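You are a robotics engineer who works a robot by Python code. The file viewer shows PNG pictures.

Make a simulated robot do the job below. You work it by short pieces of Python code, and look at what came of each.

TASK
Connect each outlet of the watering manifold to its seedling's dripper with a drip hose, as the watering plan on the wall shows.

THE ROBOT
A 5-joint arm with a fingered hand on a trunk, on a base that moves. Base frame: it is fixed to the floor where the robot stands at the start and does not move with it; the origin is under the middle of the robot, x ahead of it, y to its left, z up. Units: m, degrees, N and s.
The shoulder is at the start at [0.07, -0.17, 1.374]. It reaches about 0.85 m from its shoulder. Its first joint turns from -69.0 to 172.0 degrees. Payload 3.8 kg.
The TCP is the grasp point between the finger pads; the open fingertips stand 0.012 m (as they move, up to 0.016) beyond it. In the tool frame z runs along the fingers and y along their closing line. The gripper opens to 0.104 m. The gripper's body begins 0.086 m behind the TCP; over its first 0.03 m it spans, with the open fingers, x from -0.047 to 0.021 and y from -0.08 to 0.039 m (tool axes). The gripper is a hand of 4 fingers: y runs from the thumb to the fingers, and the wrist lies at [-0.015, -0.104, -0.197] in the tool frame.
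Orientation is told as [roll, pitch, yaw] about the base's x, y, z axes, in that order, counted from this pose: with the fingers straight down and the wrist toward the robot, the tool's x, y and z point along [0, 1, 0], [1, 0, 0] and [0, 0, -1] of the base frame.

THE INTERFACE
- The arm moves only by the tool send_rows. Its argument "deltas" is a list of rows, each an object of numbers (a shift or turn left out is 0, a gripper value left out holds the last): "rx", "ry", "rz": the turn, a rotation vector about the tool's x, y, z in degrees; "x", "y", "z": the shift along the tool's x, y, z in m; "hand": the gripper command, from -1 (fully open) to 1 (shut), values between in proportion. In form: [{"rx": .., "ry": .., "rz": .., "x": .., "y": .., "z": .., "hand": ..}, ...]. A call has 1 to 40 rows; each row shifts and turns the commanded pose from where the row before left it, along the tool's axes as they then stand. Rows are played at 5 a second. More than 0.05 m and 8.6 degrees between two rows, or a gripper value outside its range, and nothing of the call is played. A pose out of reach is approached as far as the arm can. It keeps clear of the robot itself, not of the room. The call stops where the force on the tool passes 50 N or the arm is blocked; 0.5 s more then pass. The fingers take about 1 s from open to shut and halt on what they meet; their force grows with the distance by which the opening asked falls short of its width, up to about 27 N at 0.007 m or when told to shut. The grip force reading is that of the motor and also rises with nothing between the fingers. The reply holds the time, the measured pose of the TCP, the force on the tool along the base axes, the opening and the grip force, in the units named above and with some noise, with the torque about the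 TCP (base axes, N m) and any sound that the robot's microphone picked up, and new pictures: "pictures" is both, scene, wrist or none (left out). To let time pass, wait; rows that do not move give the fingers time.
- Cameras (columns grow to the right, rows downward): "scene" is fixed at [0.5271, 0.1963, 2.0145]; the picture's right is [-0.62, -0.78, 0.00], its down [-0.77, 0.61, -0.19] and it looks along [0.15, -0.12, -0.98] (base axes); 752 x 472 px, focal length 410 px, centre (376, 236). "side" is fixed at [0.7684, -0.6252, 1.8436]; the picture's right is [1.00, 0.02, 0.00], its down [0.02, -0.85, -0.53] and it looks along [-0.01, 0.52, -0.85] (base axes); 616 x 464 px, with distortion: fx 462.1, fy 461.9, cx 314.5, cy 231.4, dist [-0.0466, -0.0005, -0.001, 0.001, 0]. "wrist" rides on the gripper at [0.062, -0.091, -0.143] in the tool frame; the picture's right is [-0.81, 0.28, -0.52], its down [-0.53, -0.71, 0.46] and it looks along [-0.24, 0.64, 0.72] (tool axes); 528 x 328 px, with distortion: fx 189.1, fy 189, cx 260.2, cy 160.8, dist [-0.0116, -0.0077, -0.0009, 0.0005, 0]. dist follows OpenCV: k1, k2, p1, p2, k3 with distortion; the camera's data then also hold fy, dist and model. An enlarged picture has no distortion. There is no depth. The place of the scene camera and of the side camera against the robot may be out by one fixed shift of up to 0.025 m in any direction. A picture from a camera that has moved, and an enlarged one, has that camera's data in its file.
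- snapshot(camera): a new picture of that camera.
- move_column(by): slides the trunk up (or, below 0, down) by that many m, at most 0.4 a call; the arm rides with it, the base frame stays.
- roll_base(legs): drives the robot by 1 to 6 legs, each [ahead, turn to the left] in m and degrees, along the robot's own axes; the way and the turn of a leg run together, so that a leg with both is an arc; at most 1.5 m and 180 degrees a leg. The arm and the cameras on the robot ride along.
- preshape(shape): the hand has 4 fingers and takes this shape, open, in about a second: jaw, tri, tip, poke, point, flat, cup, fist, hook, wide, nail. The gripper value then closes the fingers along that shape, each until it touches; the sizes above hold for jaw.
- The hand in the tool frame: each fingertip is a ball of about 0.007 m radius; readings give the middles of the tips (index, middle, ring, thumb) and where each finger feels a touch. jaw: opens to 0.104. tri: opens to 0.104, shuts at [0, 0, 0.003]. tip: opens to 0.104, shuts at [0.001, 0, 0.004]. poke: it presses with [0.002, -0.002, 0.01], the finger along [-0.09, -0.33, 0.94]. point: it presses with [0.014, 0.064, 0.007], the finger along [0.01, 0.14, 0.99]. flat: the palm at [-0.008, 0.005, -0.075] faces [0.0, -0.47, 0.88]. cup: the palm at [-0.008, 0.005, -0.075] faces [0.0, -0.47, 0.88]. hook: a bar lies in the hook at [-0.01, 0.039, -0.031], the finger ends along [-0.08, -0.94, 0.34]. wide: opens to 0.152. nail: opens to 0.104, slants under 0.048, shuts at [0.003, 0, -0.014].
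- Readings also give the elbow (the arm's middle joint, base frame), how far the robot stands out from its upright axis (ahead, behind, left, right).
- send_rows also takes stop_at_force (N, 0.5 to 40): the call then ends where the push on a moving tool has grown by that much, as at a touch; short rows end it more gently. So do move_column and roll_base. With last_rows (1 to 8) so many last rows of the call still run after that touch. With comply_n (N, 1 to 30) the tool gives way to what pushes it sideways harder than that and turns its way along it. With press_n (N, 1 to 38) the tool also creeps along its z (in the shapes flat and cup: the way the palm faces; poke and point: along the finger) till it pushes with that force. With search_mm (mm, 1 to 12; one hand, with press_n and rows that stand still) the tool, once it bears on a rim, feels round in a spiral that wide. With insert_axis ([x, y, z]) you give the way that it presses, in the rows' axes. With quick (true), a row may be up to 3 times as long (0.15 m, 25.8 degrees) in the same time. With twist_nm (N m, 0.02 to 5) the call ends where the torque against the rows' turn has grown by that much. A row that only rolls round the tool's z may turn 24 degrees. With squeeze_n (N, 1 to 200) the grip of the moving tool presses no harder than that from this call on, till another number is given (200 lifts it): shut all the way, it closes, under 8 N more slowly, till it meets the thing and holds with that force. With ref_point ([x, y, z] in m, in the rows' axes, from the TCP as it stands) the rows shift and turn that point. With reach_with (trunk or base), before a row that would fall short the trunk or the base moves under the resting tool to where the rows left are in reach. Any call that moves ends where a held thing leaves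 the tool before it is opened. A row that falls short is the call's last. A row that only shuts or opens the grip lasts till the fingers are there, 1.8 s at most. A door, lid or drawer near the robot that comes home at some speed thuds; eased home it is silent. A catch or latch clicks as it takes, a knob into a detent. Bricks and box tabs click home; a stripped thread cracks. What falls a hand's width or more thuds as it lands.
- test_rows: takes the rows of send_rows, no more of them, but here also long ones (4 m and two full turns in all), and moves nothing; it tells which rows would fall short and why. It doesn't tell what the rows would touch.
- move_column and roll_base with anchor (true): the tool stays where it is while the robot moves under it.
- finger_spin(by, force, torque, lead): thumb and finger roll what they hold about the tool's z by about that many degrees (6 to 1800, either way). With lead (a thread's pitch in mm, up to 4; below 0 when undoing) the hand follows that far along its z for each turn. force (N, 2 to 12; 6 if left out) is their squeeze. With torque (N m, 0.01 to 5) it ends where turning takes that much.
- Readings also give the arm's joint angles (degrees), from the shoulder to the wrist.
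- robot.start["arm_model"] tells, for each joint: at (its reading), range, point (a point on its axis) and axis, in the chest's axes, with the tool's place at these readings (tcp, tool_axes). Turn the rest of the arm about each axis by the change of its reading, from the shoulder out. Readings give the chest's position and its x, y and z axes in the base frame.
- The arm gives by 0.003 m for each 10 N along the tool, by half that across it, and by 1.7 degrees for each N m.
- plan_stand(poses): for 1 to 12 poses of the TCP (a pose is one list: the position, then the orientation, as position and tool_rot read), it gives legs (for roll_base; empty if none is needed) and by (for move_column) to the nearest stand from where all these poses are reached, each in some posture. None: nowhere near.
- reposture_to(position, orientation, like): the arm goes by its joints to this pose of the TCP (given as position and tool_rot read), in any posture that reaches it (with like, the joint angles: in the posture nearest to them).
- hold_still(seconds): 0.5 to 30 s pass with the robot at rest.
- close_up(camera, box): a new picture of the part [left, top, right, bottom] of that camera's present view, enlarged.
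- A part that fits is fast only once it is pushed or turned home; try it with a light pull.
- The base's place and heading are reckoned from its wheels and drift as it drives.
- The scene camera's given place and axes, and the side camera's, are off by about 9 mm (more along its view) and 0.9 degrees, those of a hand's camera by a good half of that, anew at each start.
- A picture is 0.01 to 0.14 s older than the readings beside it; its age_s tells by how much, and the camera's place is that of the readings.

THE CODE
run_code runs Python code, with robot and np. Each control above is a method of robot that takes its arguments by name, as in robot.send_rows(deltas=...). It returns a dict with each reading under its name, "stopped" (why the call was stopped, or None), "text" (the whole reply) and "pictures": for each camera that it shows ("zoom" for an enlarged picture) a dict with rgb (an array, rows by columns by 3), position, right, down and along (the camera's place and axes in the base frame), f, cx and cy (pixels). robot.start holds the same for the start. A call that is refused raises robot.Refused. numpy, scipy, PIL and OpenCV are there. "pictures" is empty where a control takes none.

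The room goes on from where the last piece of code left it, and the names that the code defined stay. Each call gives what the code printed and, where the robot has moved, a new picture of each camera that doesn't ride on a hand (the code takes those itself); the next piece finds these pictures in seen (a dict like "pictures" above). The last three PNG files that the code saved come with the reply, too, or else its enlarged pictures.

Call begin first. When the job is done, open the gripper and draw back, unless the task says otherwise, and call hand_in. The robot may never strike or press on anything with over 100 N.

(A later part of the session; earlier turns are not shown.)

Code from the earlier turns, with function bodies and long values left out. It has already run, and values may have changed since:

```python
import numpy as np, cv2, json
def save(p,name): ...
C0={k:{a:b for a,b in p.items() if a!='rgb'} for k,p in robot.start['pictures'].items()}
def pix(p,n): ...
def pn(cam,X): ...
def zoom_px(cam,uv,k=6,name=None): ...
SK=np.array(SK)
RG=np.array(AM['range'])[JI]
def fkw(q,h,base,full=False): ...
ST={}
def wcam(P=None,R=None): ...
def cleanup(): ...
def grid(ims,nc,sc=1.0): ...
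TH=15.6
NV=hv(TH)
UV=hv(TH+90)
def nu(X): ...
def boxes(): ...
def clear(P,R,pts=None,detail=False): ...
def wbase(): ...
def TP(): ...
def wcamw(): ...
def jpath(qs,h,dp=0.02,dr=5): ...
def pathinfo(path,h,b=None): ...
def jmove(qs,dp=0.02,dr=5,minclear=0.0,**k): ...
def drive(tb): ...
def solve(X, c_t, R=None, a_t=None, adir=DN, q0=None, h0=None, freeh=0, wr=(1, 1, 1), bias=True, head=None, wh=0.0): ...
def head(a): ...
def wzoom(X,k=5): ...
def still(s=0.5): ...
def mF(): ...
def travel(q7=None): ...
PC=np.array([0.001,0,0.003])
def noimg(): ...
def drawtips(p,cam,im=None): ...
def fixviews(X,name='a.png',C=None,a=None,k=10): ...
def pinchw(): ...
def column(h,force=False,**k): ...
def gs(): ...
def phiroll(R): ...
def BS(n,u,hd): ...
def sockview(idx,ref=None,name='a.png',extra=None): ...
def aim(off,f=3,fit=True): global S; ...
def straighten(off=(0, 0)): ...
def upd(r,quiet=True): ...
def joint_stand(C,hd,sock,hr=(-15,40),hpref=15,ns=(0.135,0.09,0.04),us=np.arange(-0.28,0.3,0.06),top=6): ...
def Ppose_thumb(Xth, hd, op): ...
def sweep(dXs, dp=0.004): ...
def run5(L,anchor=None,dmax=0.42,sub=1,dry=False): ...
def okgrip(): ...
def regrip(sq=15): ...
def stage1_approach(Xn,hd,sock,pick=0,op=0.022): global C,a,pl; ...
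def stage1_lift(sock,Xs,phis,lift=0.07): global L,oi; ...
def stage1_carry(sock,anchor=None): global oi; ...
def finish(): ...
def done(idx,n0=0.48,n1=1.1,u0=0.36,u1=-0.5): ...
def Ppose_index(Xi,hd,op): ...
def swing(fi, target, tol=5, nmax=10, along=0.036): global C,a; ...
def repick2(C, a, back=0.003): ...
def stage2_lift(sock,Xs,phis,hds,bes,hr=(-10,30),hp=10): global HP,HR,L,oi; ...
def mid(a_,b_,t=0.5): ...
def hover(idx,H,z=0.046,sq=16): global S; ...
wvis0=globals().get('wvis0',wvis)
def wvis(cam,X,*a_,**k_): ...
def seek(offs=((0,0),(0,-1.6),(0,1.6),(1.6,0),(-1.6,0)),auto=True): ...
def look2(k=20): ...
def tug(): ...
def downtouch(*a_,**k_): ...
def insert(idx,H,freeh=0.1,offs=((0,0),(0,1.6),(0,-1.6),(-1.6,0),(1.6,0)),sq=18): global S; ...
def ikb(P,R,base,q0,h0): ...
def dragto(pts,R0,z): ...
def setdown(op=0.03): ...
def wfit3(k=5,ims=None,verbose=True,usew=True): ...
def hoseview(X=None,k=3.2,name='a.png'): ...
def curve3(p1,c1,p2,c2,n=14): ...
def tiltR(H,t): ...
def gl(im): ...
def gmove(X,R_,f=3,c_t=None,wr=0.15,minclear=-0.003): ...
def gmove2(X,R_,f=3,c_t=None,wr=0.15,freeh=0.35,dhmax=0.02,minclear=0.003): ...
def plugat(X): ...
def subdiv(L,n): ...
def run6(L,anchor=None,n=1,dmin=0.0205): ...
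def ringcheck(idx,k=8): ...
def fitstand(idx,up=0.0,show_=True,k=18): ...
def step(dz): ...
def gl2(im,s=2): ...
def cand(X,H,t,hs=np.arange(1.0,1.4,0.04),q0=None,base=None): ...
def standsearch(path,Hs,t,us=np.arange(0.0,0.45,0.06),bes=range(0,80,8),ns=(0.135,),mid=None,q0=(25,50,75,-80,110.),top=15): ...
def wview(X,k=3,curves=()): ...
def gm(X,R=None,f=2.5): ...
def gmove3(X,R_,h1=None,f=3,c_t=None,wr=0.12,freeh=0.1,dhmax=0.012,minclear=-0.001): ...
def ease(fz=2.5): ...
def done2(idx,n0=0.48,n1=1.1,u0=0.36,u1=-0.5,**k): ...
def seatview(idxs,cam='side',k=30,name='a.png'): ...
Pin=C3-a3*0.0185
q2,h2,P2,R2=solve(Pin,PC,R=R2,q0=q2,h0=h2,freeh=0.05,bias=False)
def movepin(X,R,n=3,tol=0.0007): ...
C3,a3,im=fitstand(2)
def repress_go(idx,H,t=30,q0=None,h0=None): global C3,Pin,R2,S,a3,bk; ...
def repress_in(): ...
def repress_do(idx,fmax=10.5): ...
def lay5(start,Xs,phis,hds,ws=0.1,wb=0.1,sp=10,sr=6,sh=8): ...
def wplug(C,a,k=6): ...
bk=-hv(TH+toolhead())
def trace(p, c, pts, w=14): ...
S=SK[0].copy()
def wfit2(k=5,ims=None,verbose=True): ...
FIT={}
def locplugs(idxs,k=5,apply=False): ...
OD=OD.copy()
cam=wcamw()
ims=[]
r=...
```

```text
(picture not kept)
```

```python
r=drive(BS(0.13,-0.22,30)); print(r.get('stopped'), nu(np.array([*wbase()[:2],0])),wbase()[2]-TH)
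for H in (6,10,14):
    q2,h2=repress_go(17,H,30,[36,47,63,-79,100],1.11)
    X=Pin+bk*0.03+[0,0,0.009]
    qa,_,Pa,Ra=solve(X,PC,R=R2,q0=q2,h0=h2,bias=False,wr=(0.2,0.2,0.2)); print(qa.round(1),h2,phiroll(Ra),head(Ra[:,0]))
    path=jpath([ST['q'],qa],ST['h']); print(pathinfo(path,ST['h']),ST['h'], clear(*fkw(qa,h2,wbase(),True)[:3],detail=True), clear(*fkw(q2,h2,wbase(),True)[:3],detail=True))
print(boxes())
cleanup(); noimg()
```

```text
legs [[0.0, 62.685], [-0.375, 0.0], [0.0, -61.423]]
None [ 0.124  -0.2259  0.    ] 29.432151742245246
17 C-S [ 0.4 -0.8 13.4] tilt 0.4 head 128 good 0.67 bad 0.00 tip [  0.3  -0.7 -10.8]
[ 42.   47.4  63.7 -84.1  96.7] 1.062251493310126 (np.float64(-30.88914562863749), np.float64(-1.929451455976509)) 6.534967630520953 cond 0.30765131576013877
[ 36.4  49.4  73.5 -91.8  99.9] 1.062251493310126 (np.float64(-29.788719364464676), np.float64(0.8781030818413688)) 5.856223201846916
(np.float64(0.16371105101012795), np.float64(1.0975485756432366)) 1.4225 (np.float64(0.030011726661462484), (np.int64(0), np.int64(7))) (np.float64(0.01363017181821798), (np.int64(2), np.int64(7)))
17 C-S [ 0.4 -0.8 13.4] tilt 0.5 head 136 good 0.66 bad 0.00 tip [  0.3  -0.7 -10.8]
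[ 40.8  47.5  64.1 -82.6  94.6] 1.068002821317922 (np.float64(-30.07961068011685), np.float64(-0.16756896108720767)) 10.051460993677239 cond 0.3093366475316396
[ 35.   49.7  73.7 -90.   97.9] 1.068002821317922 (np.float64(-28.95550283488079), np.float64(2.6925687473215643)) 9.260188681811456
(np.float64(0.16301406930626539), np.float64(1.0954735369334285)) 1.4225 (np.float64(0.027733415388246765), (np.int64(0), np.int64(7))) (np.float64(0.013313734311758581), (np.int64(2), np.int64(7)))
17 C-S [ 0.4 -0.8 13.4] tilt 0.4 head 134 good 0.67 bad 0.00 tip [  0.3  -0.7 -10.8]
[ 33.7  44.5  56.3 -67.7  97.5] 1.1652599535075405 (np.float64(-29.9928487133571), np.float64(0.029500907714220287)) 13.995314235222423 cond 0.2758824116144877
[ 25.8  47.   67.8 -74.8 102.6] 1.1652599535075405 (np.float64(-29.60779352788197), np.float64(3.0269067433247088)) 13.710575207813292
(np.float64(0.14191266369228084), np.float64(1.0540711310019106)) 1.4225 (np.float64(0.024820815222692284), (np.int64(0), np.int64(7))) (np.float64(0.01129004833505214), (np.int64(2), np.int64(7)))
[[ 0.497   1.08   -0.713   0.34    0.      0.76  ]
 [-0.5     1.08   -1.5    -0.72    0.      0.77  ]
 [ 0.42    0.92   -1.25   -0.78    0.      0.89  ]
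 [ 0.799   0.86   -0.365  -0.005   0.      0.796 ]
 [ 0.918   0.97   -0.575   0.197   0.      0.796 ]
 [ 0.968   1.09   -0.575   0.197   0.      0.873 ]
 [ 1.      1.09   -0.575   0.197   0.      0.96  ]
 [ 0.935   1.08   -0.71   -0.585   0.      0.9   ]
 [ 1.088   1.5    -2.      2.      0.      3.    ]
 [ 0.8348  0.8468 -0.0401 -0.0281  0.      0.83  ]
 [ 0.8348  0.8468 -0.0781 -0.0661  0.      0.83  ]
 [ 0.8348  0.8468 -0.1161 -0.1041  0.      0.83  ]
 [ 0.8348  0.8468 -0.1542 -0.1422  0.      0.83  ]
 [ 0.8348  0.8468 -0.1922 -0.1802  0.      0.83  ]
 [ 0.8349  0.8469 -0.2303 -0.2183  0.      0.83  ]
 [ 0.8349  0.8469 -0.2683 -0.2563  0.      0.83  ]
 [ 0.8349  0.8469 -0.3064 -0.2944  0.      0.83  ]
 [ 0.8349  0.8469 -0.3444 -0.3324  0.      0.83  ]
 [ 0.9378  0.9498  0.1482  0.1602  0.      0.83  ]
 [ 0.9379  0.9499  0.0631  0.0751  0.      0.83  ]
 [ 0.9379  0.9499 -0.022  -0.01    0.      0.83  ]
 [ 0.9379  0.9499 -0.1071 -0.0951  0.      0.83  ]
 [ 0.9379  0.9499 -0.1922 -0.1802  0.      0.83  ]
 [ 0.9379  0.9499 -0.2773 -0.2653  0.      0.83  ]
 [ 0.938   0.95   -0.3624 -0.3504  0.      0.83  ]
 [ 0.938   0.95   -0.4475 -0.4355  0.      0.83  ]
 [ 0.938   0.95   -0.5326 -0.5206  0.      0.83  ]]
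at 4633 s; pictures: scene, side, z.png
```

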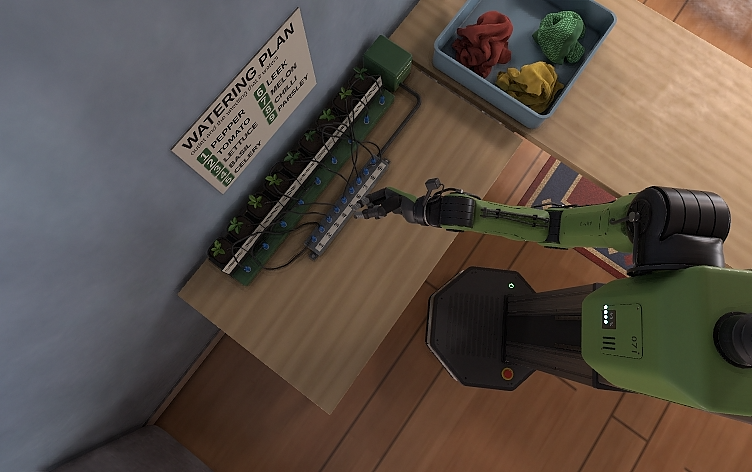

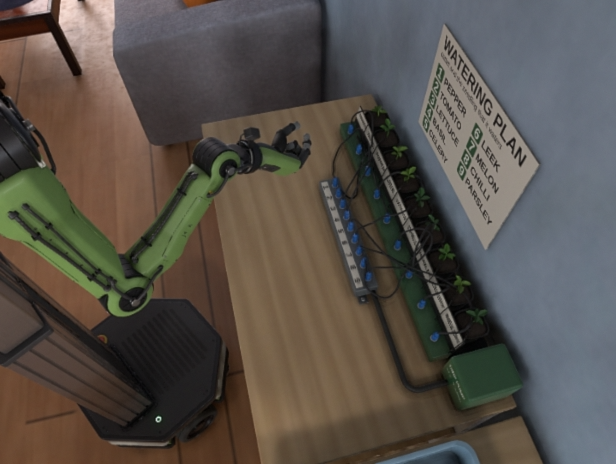

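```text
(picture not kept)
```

```python
q2,h2=repress_go(17,12,30,[36,47,63,-79,100],1.11)
X=Pin+bk*0.04+[0,0,0.009]
qa,_,Pa,Ra=solve(X,PC,R=R2,q0=q2,h0=h2,bias=False,wr=(0.2,0.2,0.2)); print(qa.round(1),h2,phiroll(Ra),head(Ra[:,0]))
r=jmove([qa],dp=0.025,dr=6,minclear=0.05); print(r.get('stopped'))
upd(robot.move_column(by=float(h2+0.22-ST['h'])))
r=robot.move_column(by=float(h2+0.12-ST['h']),stop_at_force=3); upd(r); still(); print(r.get('stopped'),ST['h'],nu(pinchw()),nu(mF()))
o=locplugs([16,17,15])
p=robot.snapshot(camera='wrist')['pictures']['wrist']; save(cv2.resize(p['rgb'],None,fx=2,fy=2),'b.png')
```

```text
17 C-S [ 0.4 -0.8 13.4] tilt 0.5 head 134 good 0.67 bad 0.00 tip [  0.3  -0.6 -10.8]
[ 35.8  45.7  60.  -74.   97.2] 1.1292434339595148 (np.float64(-29.995620518897518), np.float64(0.01417741037774335)) 11.997125013643256 cond 0.2936993949512786
[ 26.3  48.9  73.8 -83.1 103.3] 1.1292434339595148 (np.float64(-29.286850159417185), np.float64(4.019181741515826)) 11.457188256785827
None
None 1.25 [ 0.905  -0.5363  0.9553] [0.0166 0.4314 0.14  ]
16 d(n,u,z) mm [-9.5 -9.9  0. ] good 0.60 bad 0.00
17 d(n,u,z) mm [-10. -10.   0.] good 0.73 bad 0.00
15 out of view [133.5779 396.2666]
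at 4647 s; pictures: scene, side, a.png, b.png
```

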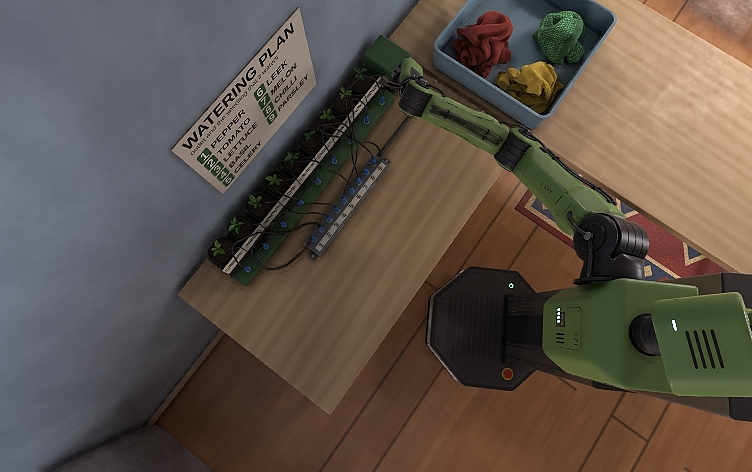

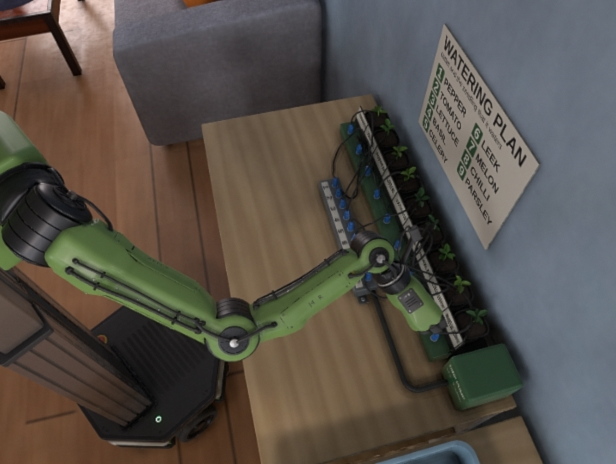

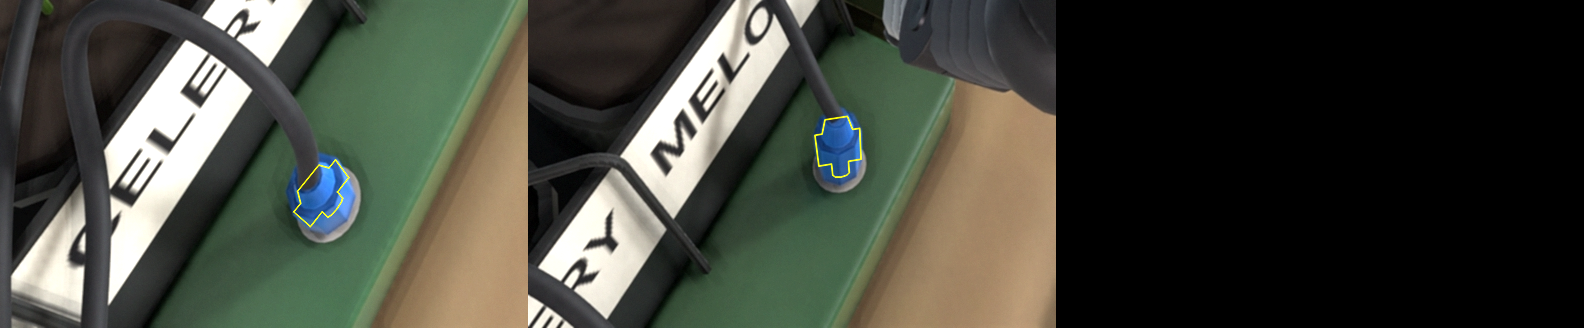

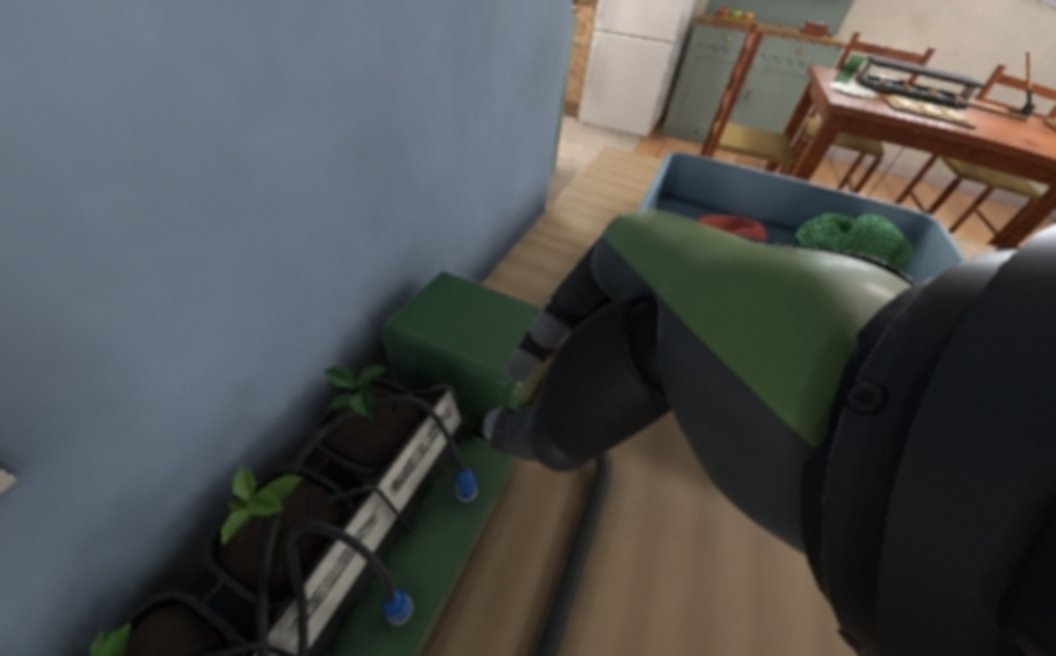

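```python
d=np.mean([x[1] for x in o],0); OD=OD.copy(); OD[:2]-=d[:2]; still()
o=locplugs([16,17]); print(nu(pinchw()), nu(np.array([*wbase()[:2],0])))
q2,h2=repress_go(17,12,30,q2,h2)
X=Pin+bk*0.035+[0,0,0.009]
qa,_,Pa,Ra=solve(X,PC,R=R2,q0=q2,h0=h2,bias=False,wr=(0.2,0.2,0.2)); print(qa.round(1),h2,phiroll(Ra),head(Ra[:,0]),ST['h'])
r=jmove([qa],dp=0.01,dr=4,minclear=0.03); print(r.get('stopped'))
r=robot.move_column(by=float(h2-ST['h']),stop_at_force=3); upd(r); still(); print(r.get('stopped'),ST['h'],(nu(pinchw()-X)*1000).round(1),nu(mF()))
o=locplugs([17])
fixviews(C3+[0,0,0.01],'b.png',C3,a3,k=8); cleanup()
```

```text
16 d(n,u,z) mm [0.3 0.  0. ] good 0.59 bad 0.00
17 d(n,u,z) mm [-0.2 -0.1  0. ] good 0.75 bad 0.00
[ 0.9148 -0.5263  0.9552] [ 0.1344 -0.2151  0.    ]
17 C-S [ 0.6 -1.  12.8] tilt 1.3 head 107 good 0.63 bad 0.00 tip [  0.4  -0.5 -11.4]
[ 31.4  45.1  57.2 -68.1 100.6] 1.1731094838413478 (np.float64(-29.99596409189986), np.float64(0.021644308737674763)) 11.997522819757137 cond 0.2813988689885626
[ 21.7  48.3  70.7 -76.3 106.9] 1.1731094838413478 (np.float64(-29.785528897042216), np.float64(3.8476269110509027)) 11.833228678199134 1.25
None
None 1.1733 [0.3 0.9 0.1] [-0.2565 -0.5098  0.19  ]
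17 d(n,u,z) mm [-0.1  1.   0.1] good 0.76 bad 0.00
at 4656 s; pictures: scene, side, a.png, b.png
```

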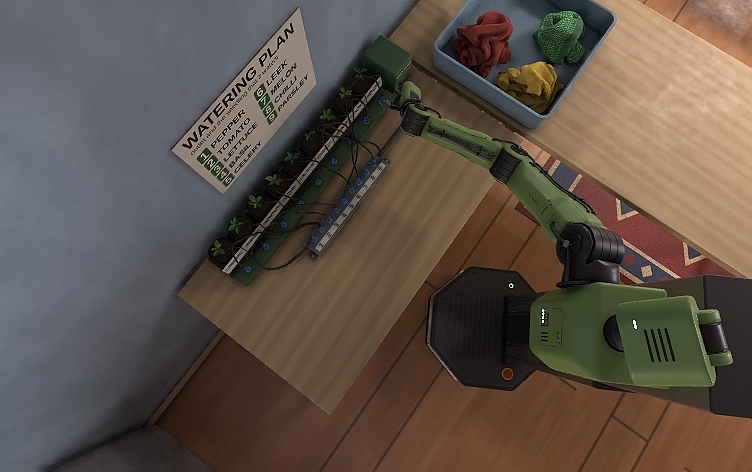

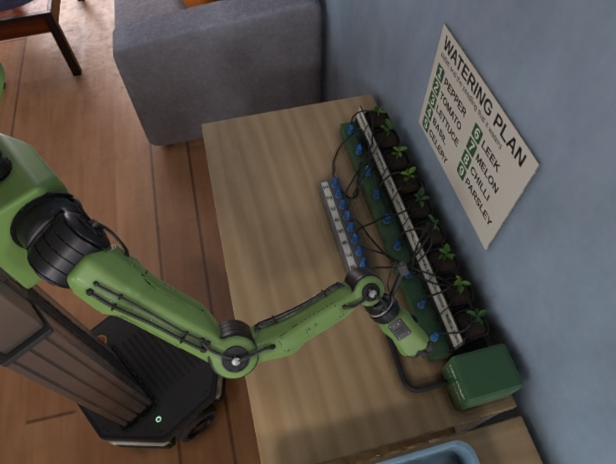

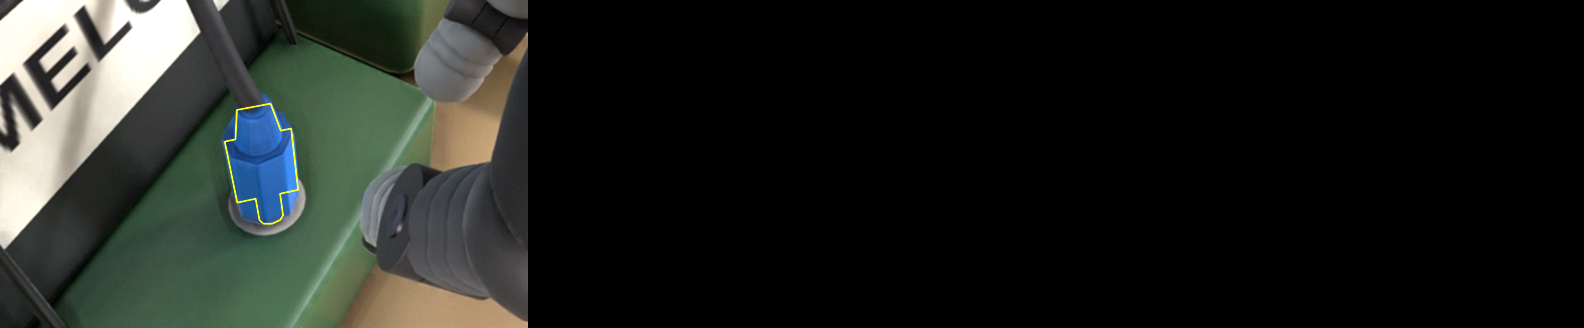

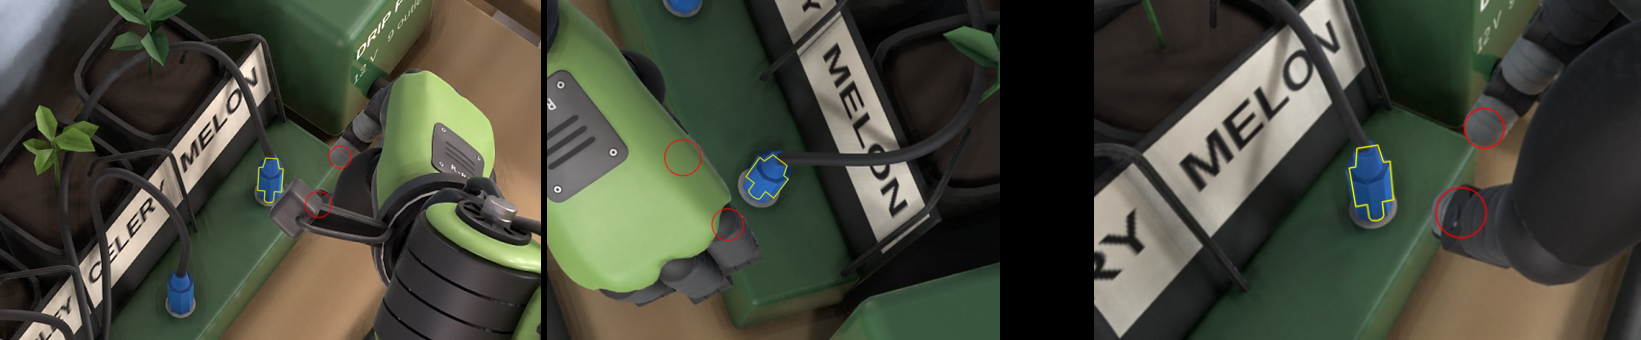

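```python
C3,a3=FIT[17]; Pin=C3-a3*0.0185+(o[0][1]*[0.5,0.5,0])
repress_in(); print(clear(*fkw(ST['q'],ST['h'],wbase(),True)[:3],detail=True))
```

```text
[-0.2  0.   0. ] [-0.2  0.1  0. ]
[-0.2 -0.1 -0.4] [ 0.8 -2.  -0. ]
[-0.   0.1 -0.2] [ 0.9 -0.2 -0.6]
[0.2 0.1 0. ] [-0.4  1.5 -0.2]
tips d [ 0.9 30.6  1.9] w 16.9 g 0.2
(np.float64(0.01411193851574021), (np.int64(0), np.int64(26)))
at 4662 s; pictures: scene, side, a.png
```

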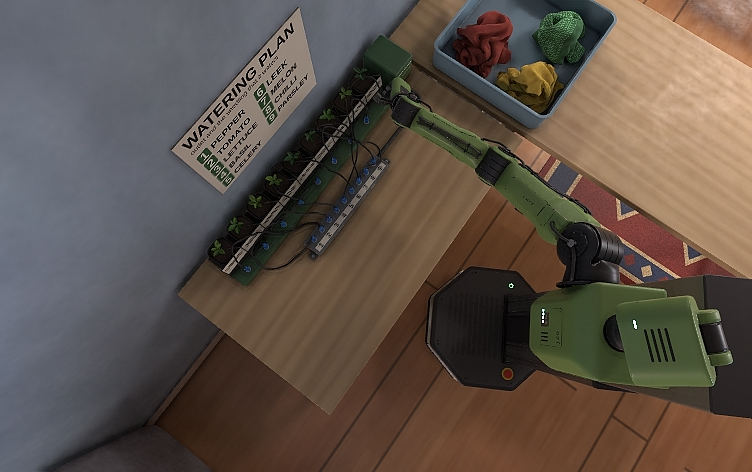

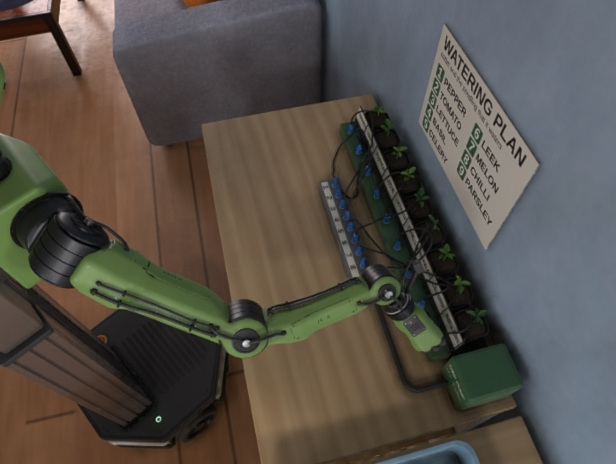

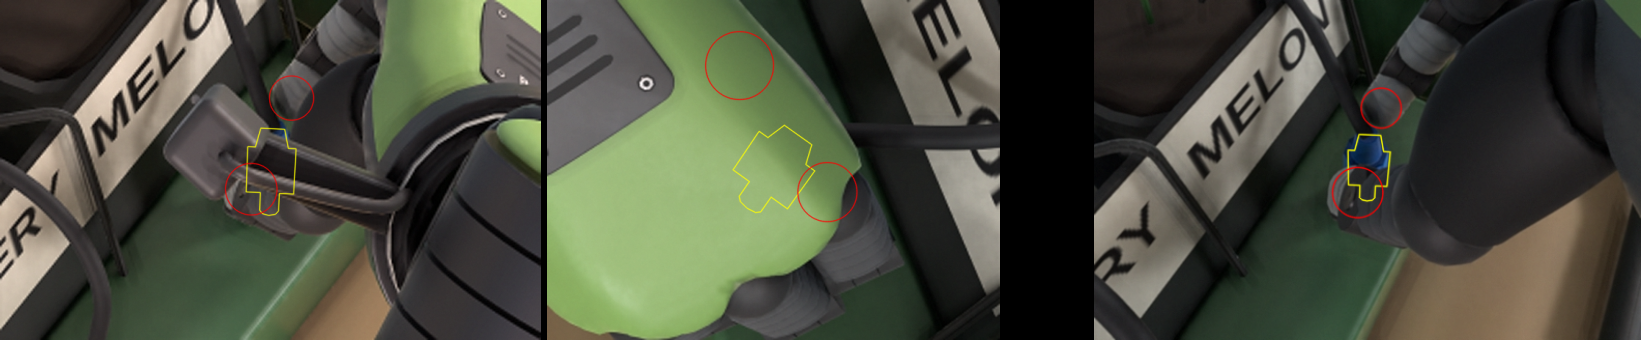

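```python
try:
    repress_do(17)
except Exception as e:
    print('ERR',repr(e))
o=locplugs([17]); cleanup(); print(gs(),nu(mF()),(nu(pinchw()-S)*1000).round(1))
```

```text
touch [([1.2, 4.2, 5.4], 'z 67.5'), None, None, ([1.2, -4.7, 5.1], 'z 67.8')]
tips d [ 1.4 16.9  0.4] w 0.4 g 11.1 [-0.2 -0.1  2.6] [-0.8 -0.7 33.8]
None None tips d [4.  9.3 1.1] w 0.2 g 12.3 [-2.6 -1.7  5.2] [-1.7  0.1 31.4]
None None tips d [4.  9.3 1.1] w 0.2 g 12.6 [-3.9 -1.7  8.2] [-1.5  0.2 31.2]
None None tips d [4.  9.3 1.1] w 0.2 g 12.1 [-5.2 -2.6 12.5] [-1.4  0.4 31.1]
eased [-2.5 -1.6  1.7] tips d [3.8 7.8 0.7] w 0.2 g 12.3
[-0.1 -0.  -0. ] [ 0.7 -1.4  1.1]
17 C-S [ 1.  -0.2 12.9] tilt 1.7 head -156 good 0.62 bad 0.00 tip [  0.3  -0.5 -11.3]
17 d(n,u,z) mm [ 2.  -0.1  0.1] good 0.64 bad 0.00
tips d [-0.2 33.2  1.1] w 17.5 g 0.0 [-0.1275 -0.0475 -0.03  ] [-28.7  -6.8  41.1]
at 4682 s; pictures: scene, side, a.png
```

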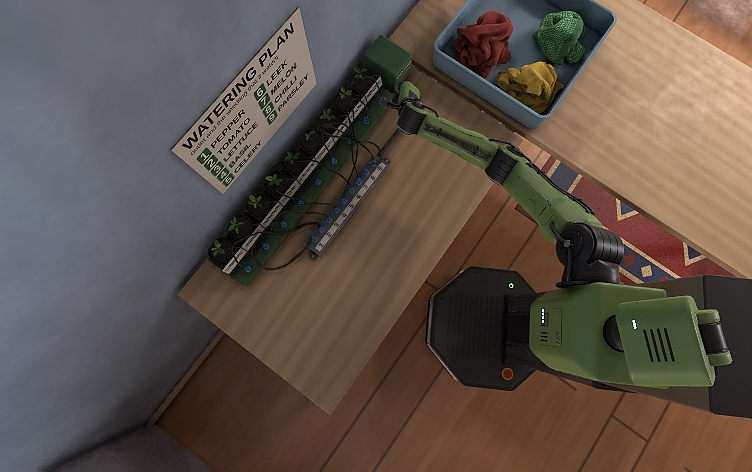

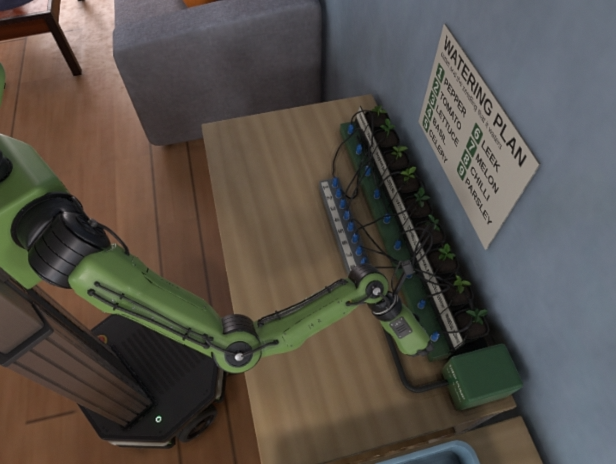

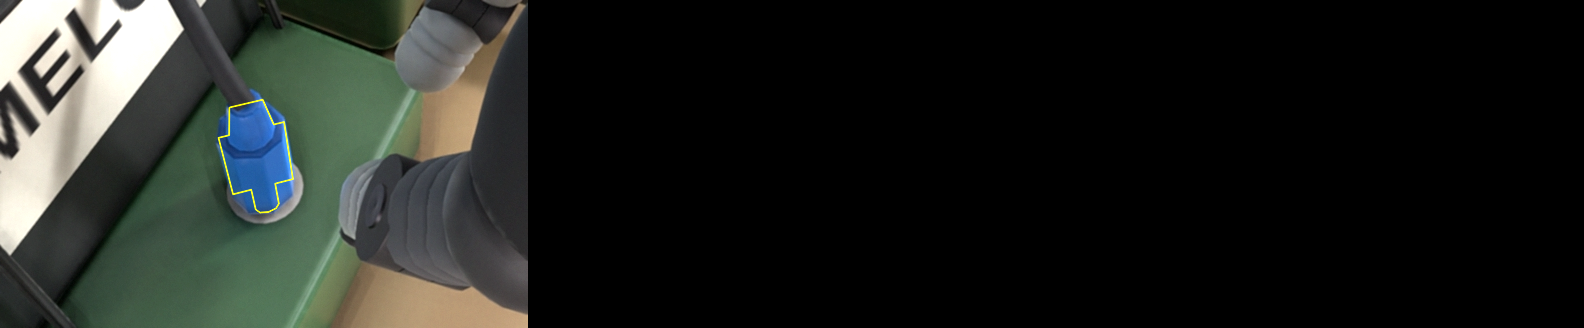

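```python
Pin=S+[0,0,0.030]+NV*0.0025+UV*(-0.0003)
movepin(Pin+bk*0.012+[0,0,0.005],R2,n=1); movepin(Pin+[0,0,0.002],R2)
cam,p=wzoom(C3+[0,0,0.012],5); save(cv2.resize(np.clip(drawtips(p,cam)*1.5,0,255).astype(np.uint8),None,fx=2,fy=2),'a.png'); cleanup(); print(gs(),(nu(pinchw()-S)*1000).round(1))
```

```text
[ 0.3  0.1 -0.5] [-1.5  0.9  0.2]
[0.1 0.3 0.1] [ 1.1  0.6 -0.1]
[0.1 0.2 0. ] [-1.4 -0.9  0. ]
[-0.1  0.2  0.2] [-0.1 -1.1 -0.2]
tips d [-0.2 33.2  1.1] w 17.5 g 0.2 [ 2.4 -1.4 31.8]
at 4688 s; pictures: scene, side, a.png
```

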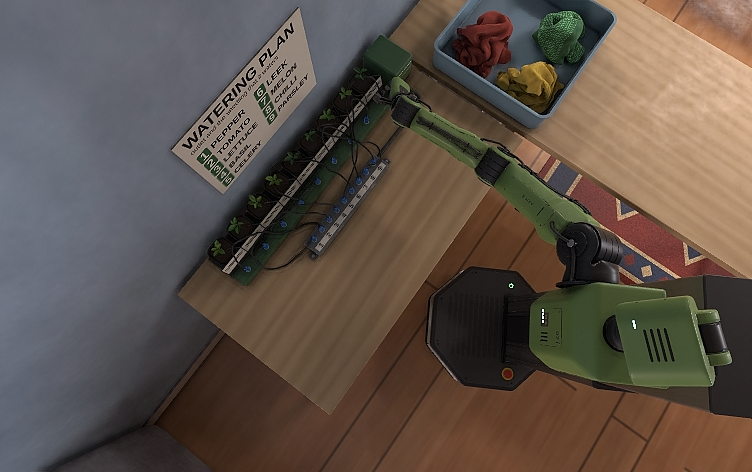

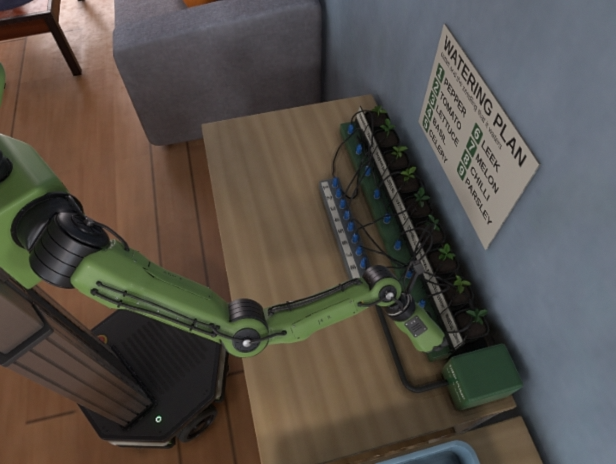

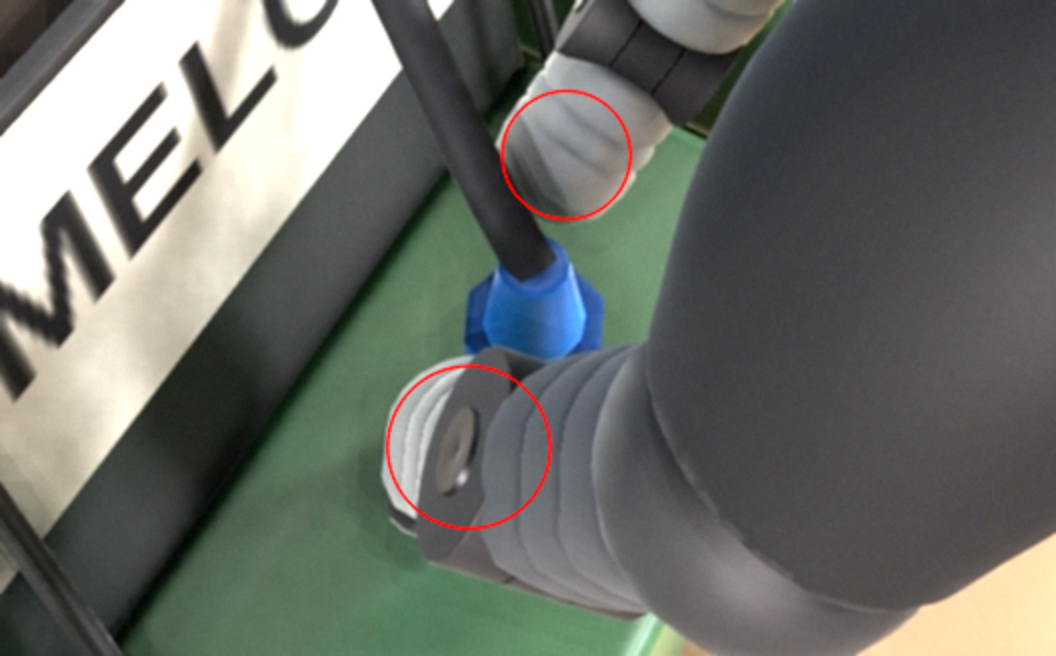

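```python
try:
    repress_do(17,fmax=12)
except Exception as e:
    print('ERR',repr(e))
o=locplugs([17],k=6); cleanup(); print(gs(),nu(mF()),(nu(pinchw()-S)*1000).round(1))
```

```text
touch [([-0.4, 5.3, 4.8], 'z 64.4'), None, None, ([-1.5, -3.8, 5.2], 'z 63.6')]
tips d [ 0.9 17.2  1.2] w 5.2 g 5.1 [-0.3  0.6  1.3] [ 2.5  0.5 31. ]
None None tips d [ 1.1 17.6  0.7] w 3.4 g 11.7 [-0.4  0.1  5.4] [ 2.2  1.9 31.7]
None None tips d [ 1.1 17.6  0.7] w 3.4 g 12.2 [-0.4 -0.2  8.8] [ 3.1  1.  29.1]
None None tips d [-1.2 18.   0.5] w 3.2 g 12.3 [-1.3 -0.8 11.7] [ 2.8  1.1 28.8]
None None tips d [-1.2 18.   0.5] w 3.7 g 11.9 [-2.4 -1.3 15. ] [ 3.   0.9 29.5]
eased [-2.4 -0.6  0.8] tips d [ 2.7 17.2  2.1] w 2.4 g 11.9
[0.1 0.  0. ] [ 0.7  1.4 -0.8]
17 C-S [ 0.8 -0.3 12.1] tilt 0.9 head -151 good 0.63 bad 0.00 tip [  0.5  -0.5 -12.1]
17 d(n,u,z) mm [0.8 2.5 0.1] good 0.80 bad 0.00
tips d [ 0.4 32.4  0.8] w 18.3 g 0.0 [0.1028 0.0336 0.02  ] [-25.3  -5.1  37.4]
at 4710 s; pictures: scene, side, a.png
```

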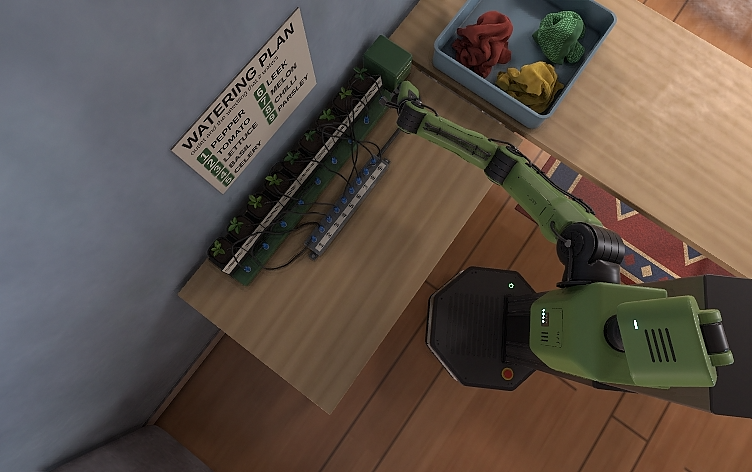

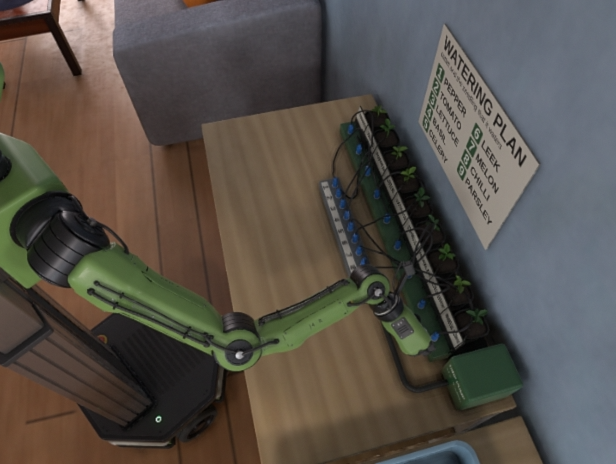

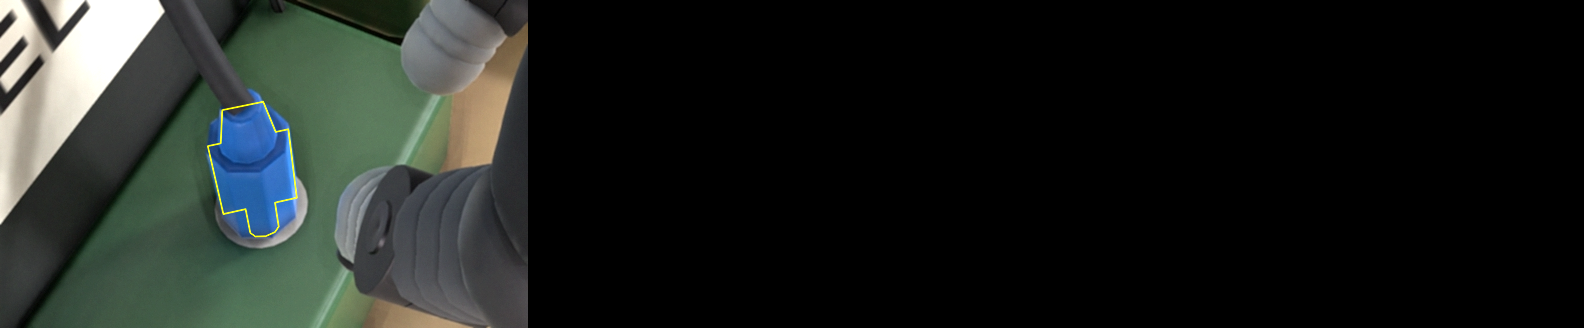

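```python
movepin(pinchw()+bk*0.03+[0,0,0.004],R2,n=1)
r=robot.move_column(by=0.15,stop_at_force=3); upd(r); still(); print(r.get('stopped'),ST['h'],nu(pinchw()),nu(mF()))
print(RG)
b=wbase(); rng=np.random.default_rng(0); cand=[]
T=SK[[5,6,7,8]]+[0,0,0.003]
for it in range(60000):
    q=np.array([rng.uniform(-30,60),rng.uniform(0,70),rng.uniform(20,130),rng.uniform(-120,0),rng.uniform(60,170)]); q=np.clip(q,RG[:,0]+2,RG[:,1]-2); h=rng.uniform(1.1,1.35)
    P,R,pts=fkw(q,h,b,True)[:3]; cam=wcam(P,R); d=cam[0]-SK[7]; L=np.linalg.norm(d); el=np.degrees(np.arcsin(d[2]/L))
    if L>0.42 or el>30 or el<5: continue
    v,_=wvis0(cam,T)
    if not v.all(): continue
    c=clear(P,R,pts)
    if c<0.06: continue
    cand.append((L/np.cos(np.radians(el))**2,L,el,c,q,h,nu(cam[0]),nu(P)))
cand.sort(key=lambda x:x[0]); print(len(cand))
for c in cand[:8]: print(np.round(c[:4],3),c[4].round(),round(c[5],3),c[6].round(3),c[7].round(3))
noimg()
```

```text
[0.1 0.1 0.2] [-0.6 -0.8  0.8]
None 1.3249 [ 0.8876 -0.5385  0.9893] [ 0.2591 -0.3734 -0.13  ]
[[ -66.  170.]
 [ -16.  147.]
 [   2.  144.]
 [-115.  115.]
 [-172.  172.]]
9
[ 0.338  0.256 29.66   0.069] [-25.  70. 107. -39.  63.] 1.205 [ 0.633 -0.379  0.922] [ 0.784 -0.424  0.838]
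[ 0.369  0.291 27.402  0.072] [-27.  64.  88.  -2.  66.] 1.258 [ 0.625 -0.442  0.93 ] [ 0.777 -0.434  0.836]
[ 0.44   0.374 22.73   0.062] [-17.   6. 123. -16. 100.] 1.15 [ 0.509 -0.207  0.94 ] [ 0.641 -0.103  0.881]
[ 0.454  0.374 24.826  0.075] [-28.  39. 126.  -3. 118.] 1.147 [ 0.502 -0.296  0.953] [ 0.601 -0.161  0.89 ]
[ 0.468  0.372 26.96   0.072] [ -9.   4. 125. -43.  81.] 1.156 [ 0.542 -0.157  0.965] [ 0.666 -0.085  0.857]
[ 0.481  0.372 28.4    0.06 ] [-28.   9. 108. -17. 154.] 1.33 [ 0.514 -0.305  0.973] [ 0.608 -0.185  0.879]
[ 0.487  0.387 26.912  0.063] [-28.  13. 107.  -8. 116.] 1.304 [ 0.496 -0.275  0.971] [ 0.602 -0.175  0.866]
[ 0.494  0.414 23.704  0.069] [-30.  13. 115. -15.  85.] 1.273 [ 0.467 -0.237  0.962] [ 0.586 -0.165  0.85 ]
at 4724 s; pictures: scene, side, z.png
```

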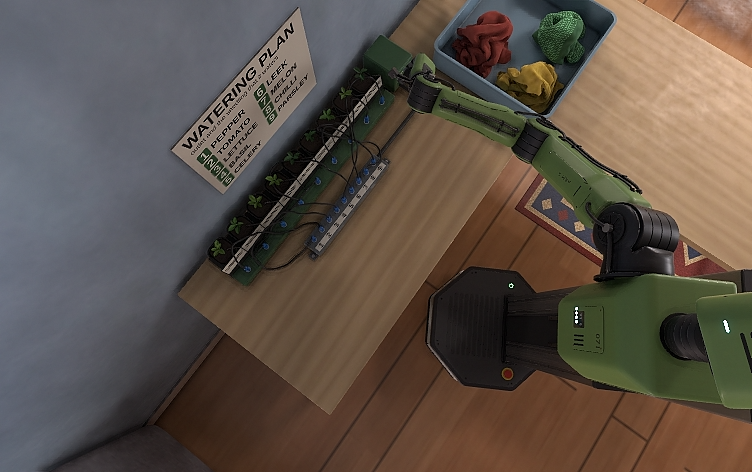

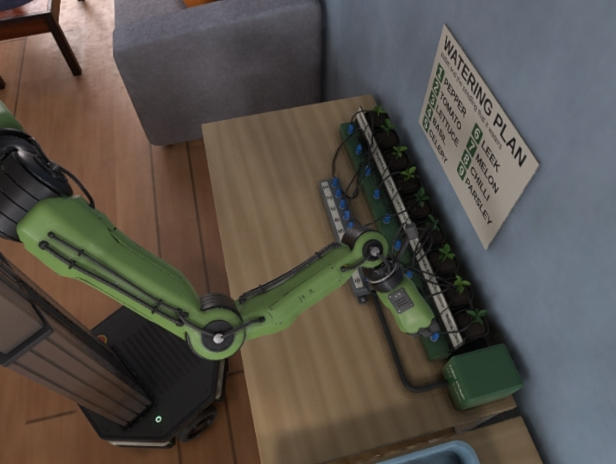

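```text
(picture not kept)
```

```python
def sc(x):
    q=x[:5]; h=x[5]
    if not(-20<q[0]<25 and 5<q[1]<35 and 60<q[2]<125 and -90<q[3]<0 and 60<q[4]<170 and 1.1<h<1.35): return 9,None
    P,R,pts=fkw(q,h,b,True)[:3]; cam=wcam(P,R); d=cam[0]-SK[7]; L=np.linalg.norm(d); el=np.degrees(np.arcsin(d[2]/L))
    v,_=wvis0(cam,T); c=clear(P,R,pts)
    if not v.all() or c<0.06: return 9,None
    return L/np.cos(np.radians(el))**4,(L,el,c,nu(cam[0]),nu(P))
x=np.r_[cand[2][4],cand[2][5]]; best=sc(x)
for it in range(6000):
    y=x+rng.normal(size=6)*[2,2,2,3,4,0.008]*rng.choice([1,0.3]); s=sc(y)
    if s[0]<best[0]: x,best=y,s
print(x.round(2),best)
qv,hv_=x[:5],x[5]
print(pathinfo(jpath([ST['q'],qv],1.40),1.40))
```

```text
[-18.24   9.97 121.71 -19.15  94.2    1.16] (np.float64(0.49420138223318777), (np.float64(0.36771548898378553), np.float64(21.75816002442889), np.float64(0.06043257404356032), array([ 0.5121, -0.2081,  0.9322]), array([ 0.6438, -0.1144,  0.8553])))
(np.float64(0.12799681196232002), np.float64(0.9877294347341147))
at 4724 s; pictures: none, as the robot has not moved
```

```python
column(1.42)
r=jmove([qv],dp=0.025,dr=6,minclear=0.06); print(r.get('stopped'))
upd(robot.move_column(by=float(hv_+0.08-ST['h'])))
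r=robot.move_column(by=float(hv_-ST['h']),stop_at_force=3); upd(r); still(); print(r.get('stopped'),ST['h'],nu(TP()[0]),nu(mF()))
def footview(idxs,name='a.png',k=12,cols=5,wd=300):
    cam=wcamw(); ims=[]
    for i in idxs:
        X=SK[i]+[0,0,0.014]; v,uv=wvis0(cam,X)
        if not(5<uv[0,0]<523 and 5<uv[0,1]<323): continue
        p=zoom_px('wrist',pix(C0['wrist'],pn(cam,X))[0],k)
        c=pix(p,pn(cam,X))[0]; up=pix(p,pn(cam,X+[0,0,0.01]))[0]-c; ang=np.degrees(np.arctan2(up[0],-up[1])); L=np.linalg.norm(cam[0]-X)
        s=(wd/0.04)/(np.linalg.norm(up)/0.01/np.cos(np.arcsin((cam[0]-X)[2]/L)))
        M=cv2.getRotationMatrix2D((float(c[0]),float(c[1])),float(ang),float(s)); M[:,2]+=[wd/2-c[0],wd*0.7-c[1]]
        im=cv2.warpAffine(np.clip(p['rgb']*1.4,0,255).astype(np.uint8),M,(wd,int(wd*1.4)),flags=cv2.INTER_CUBIC)
        cv2.putText(im,('m%d'%(i+1) if i<9 else 'd%d'%(i-8)),(5,22),0,0.7,(255,255,0),2); ims.append(im)
    save(grid(ims,cols),name); cleanup()
footview(range(9),k=6); footview(range(9,18),'b.png',k=6)
p=robot.snapshot(camera='wrist')['pictures']['wrist']; save(cv2.resize(p['rgb'],None,fx=2,fy=2),'c.png')
```

```text
None
None 1.159 [ 0.6421 -0.1136  0.8546] [ 0.0705 -0.082   0.52  ]
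at 4740 s; pictures: scene, side, a.png, b.png, c.png
```

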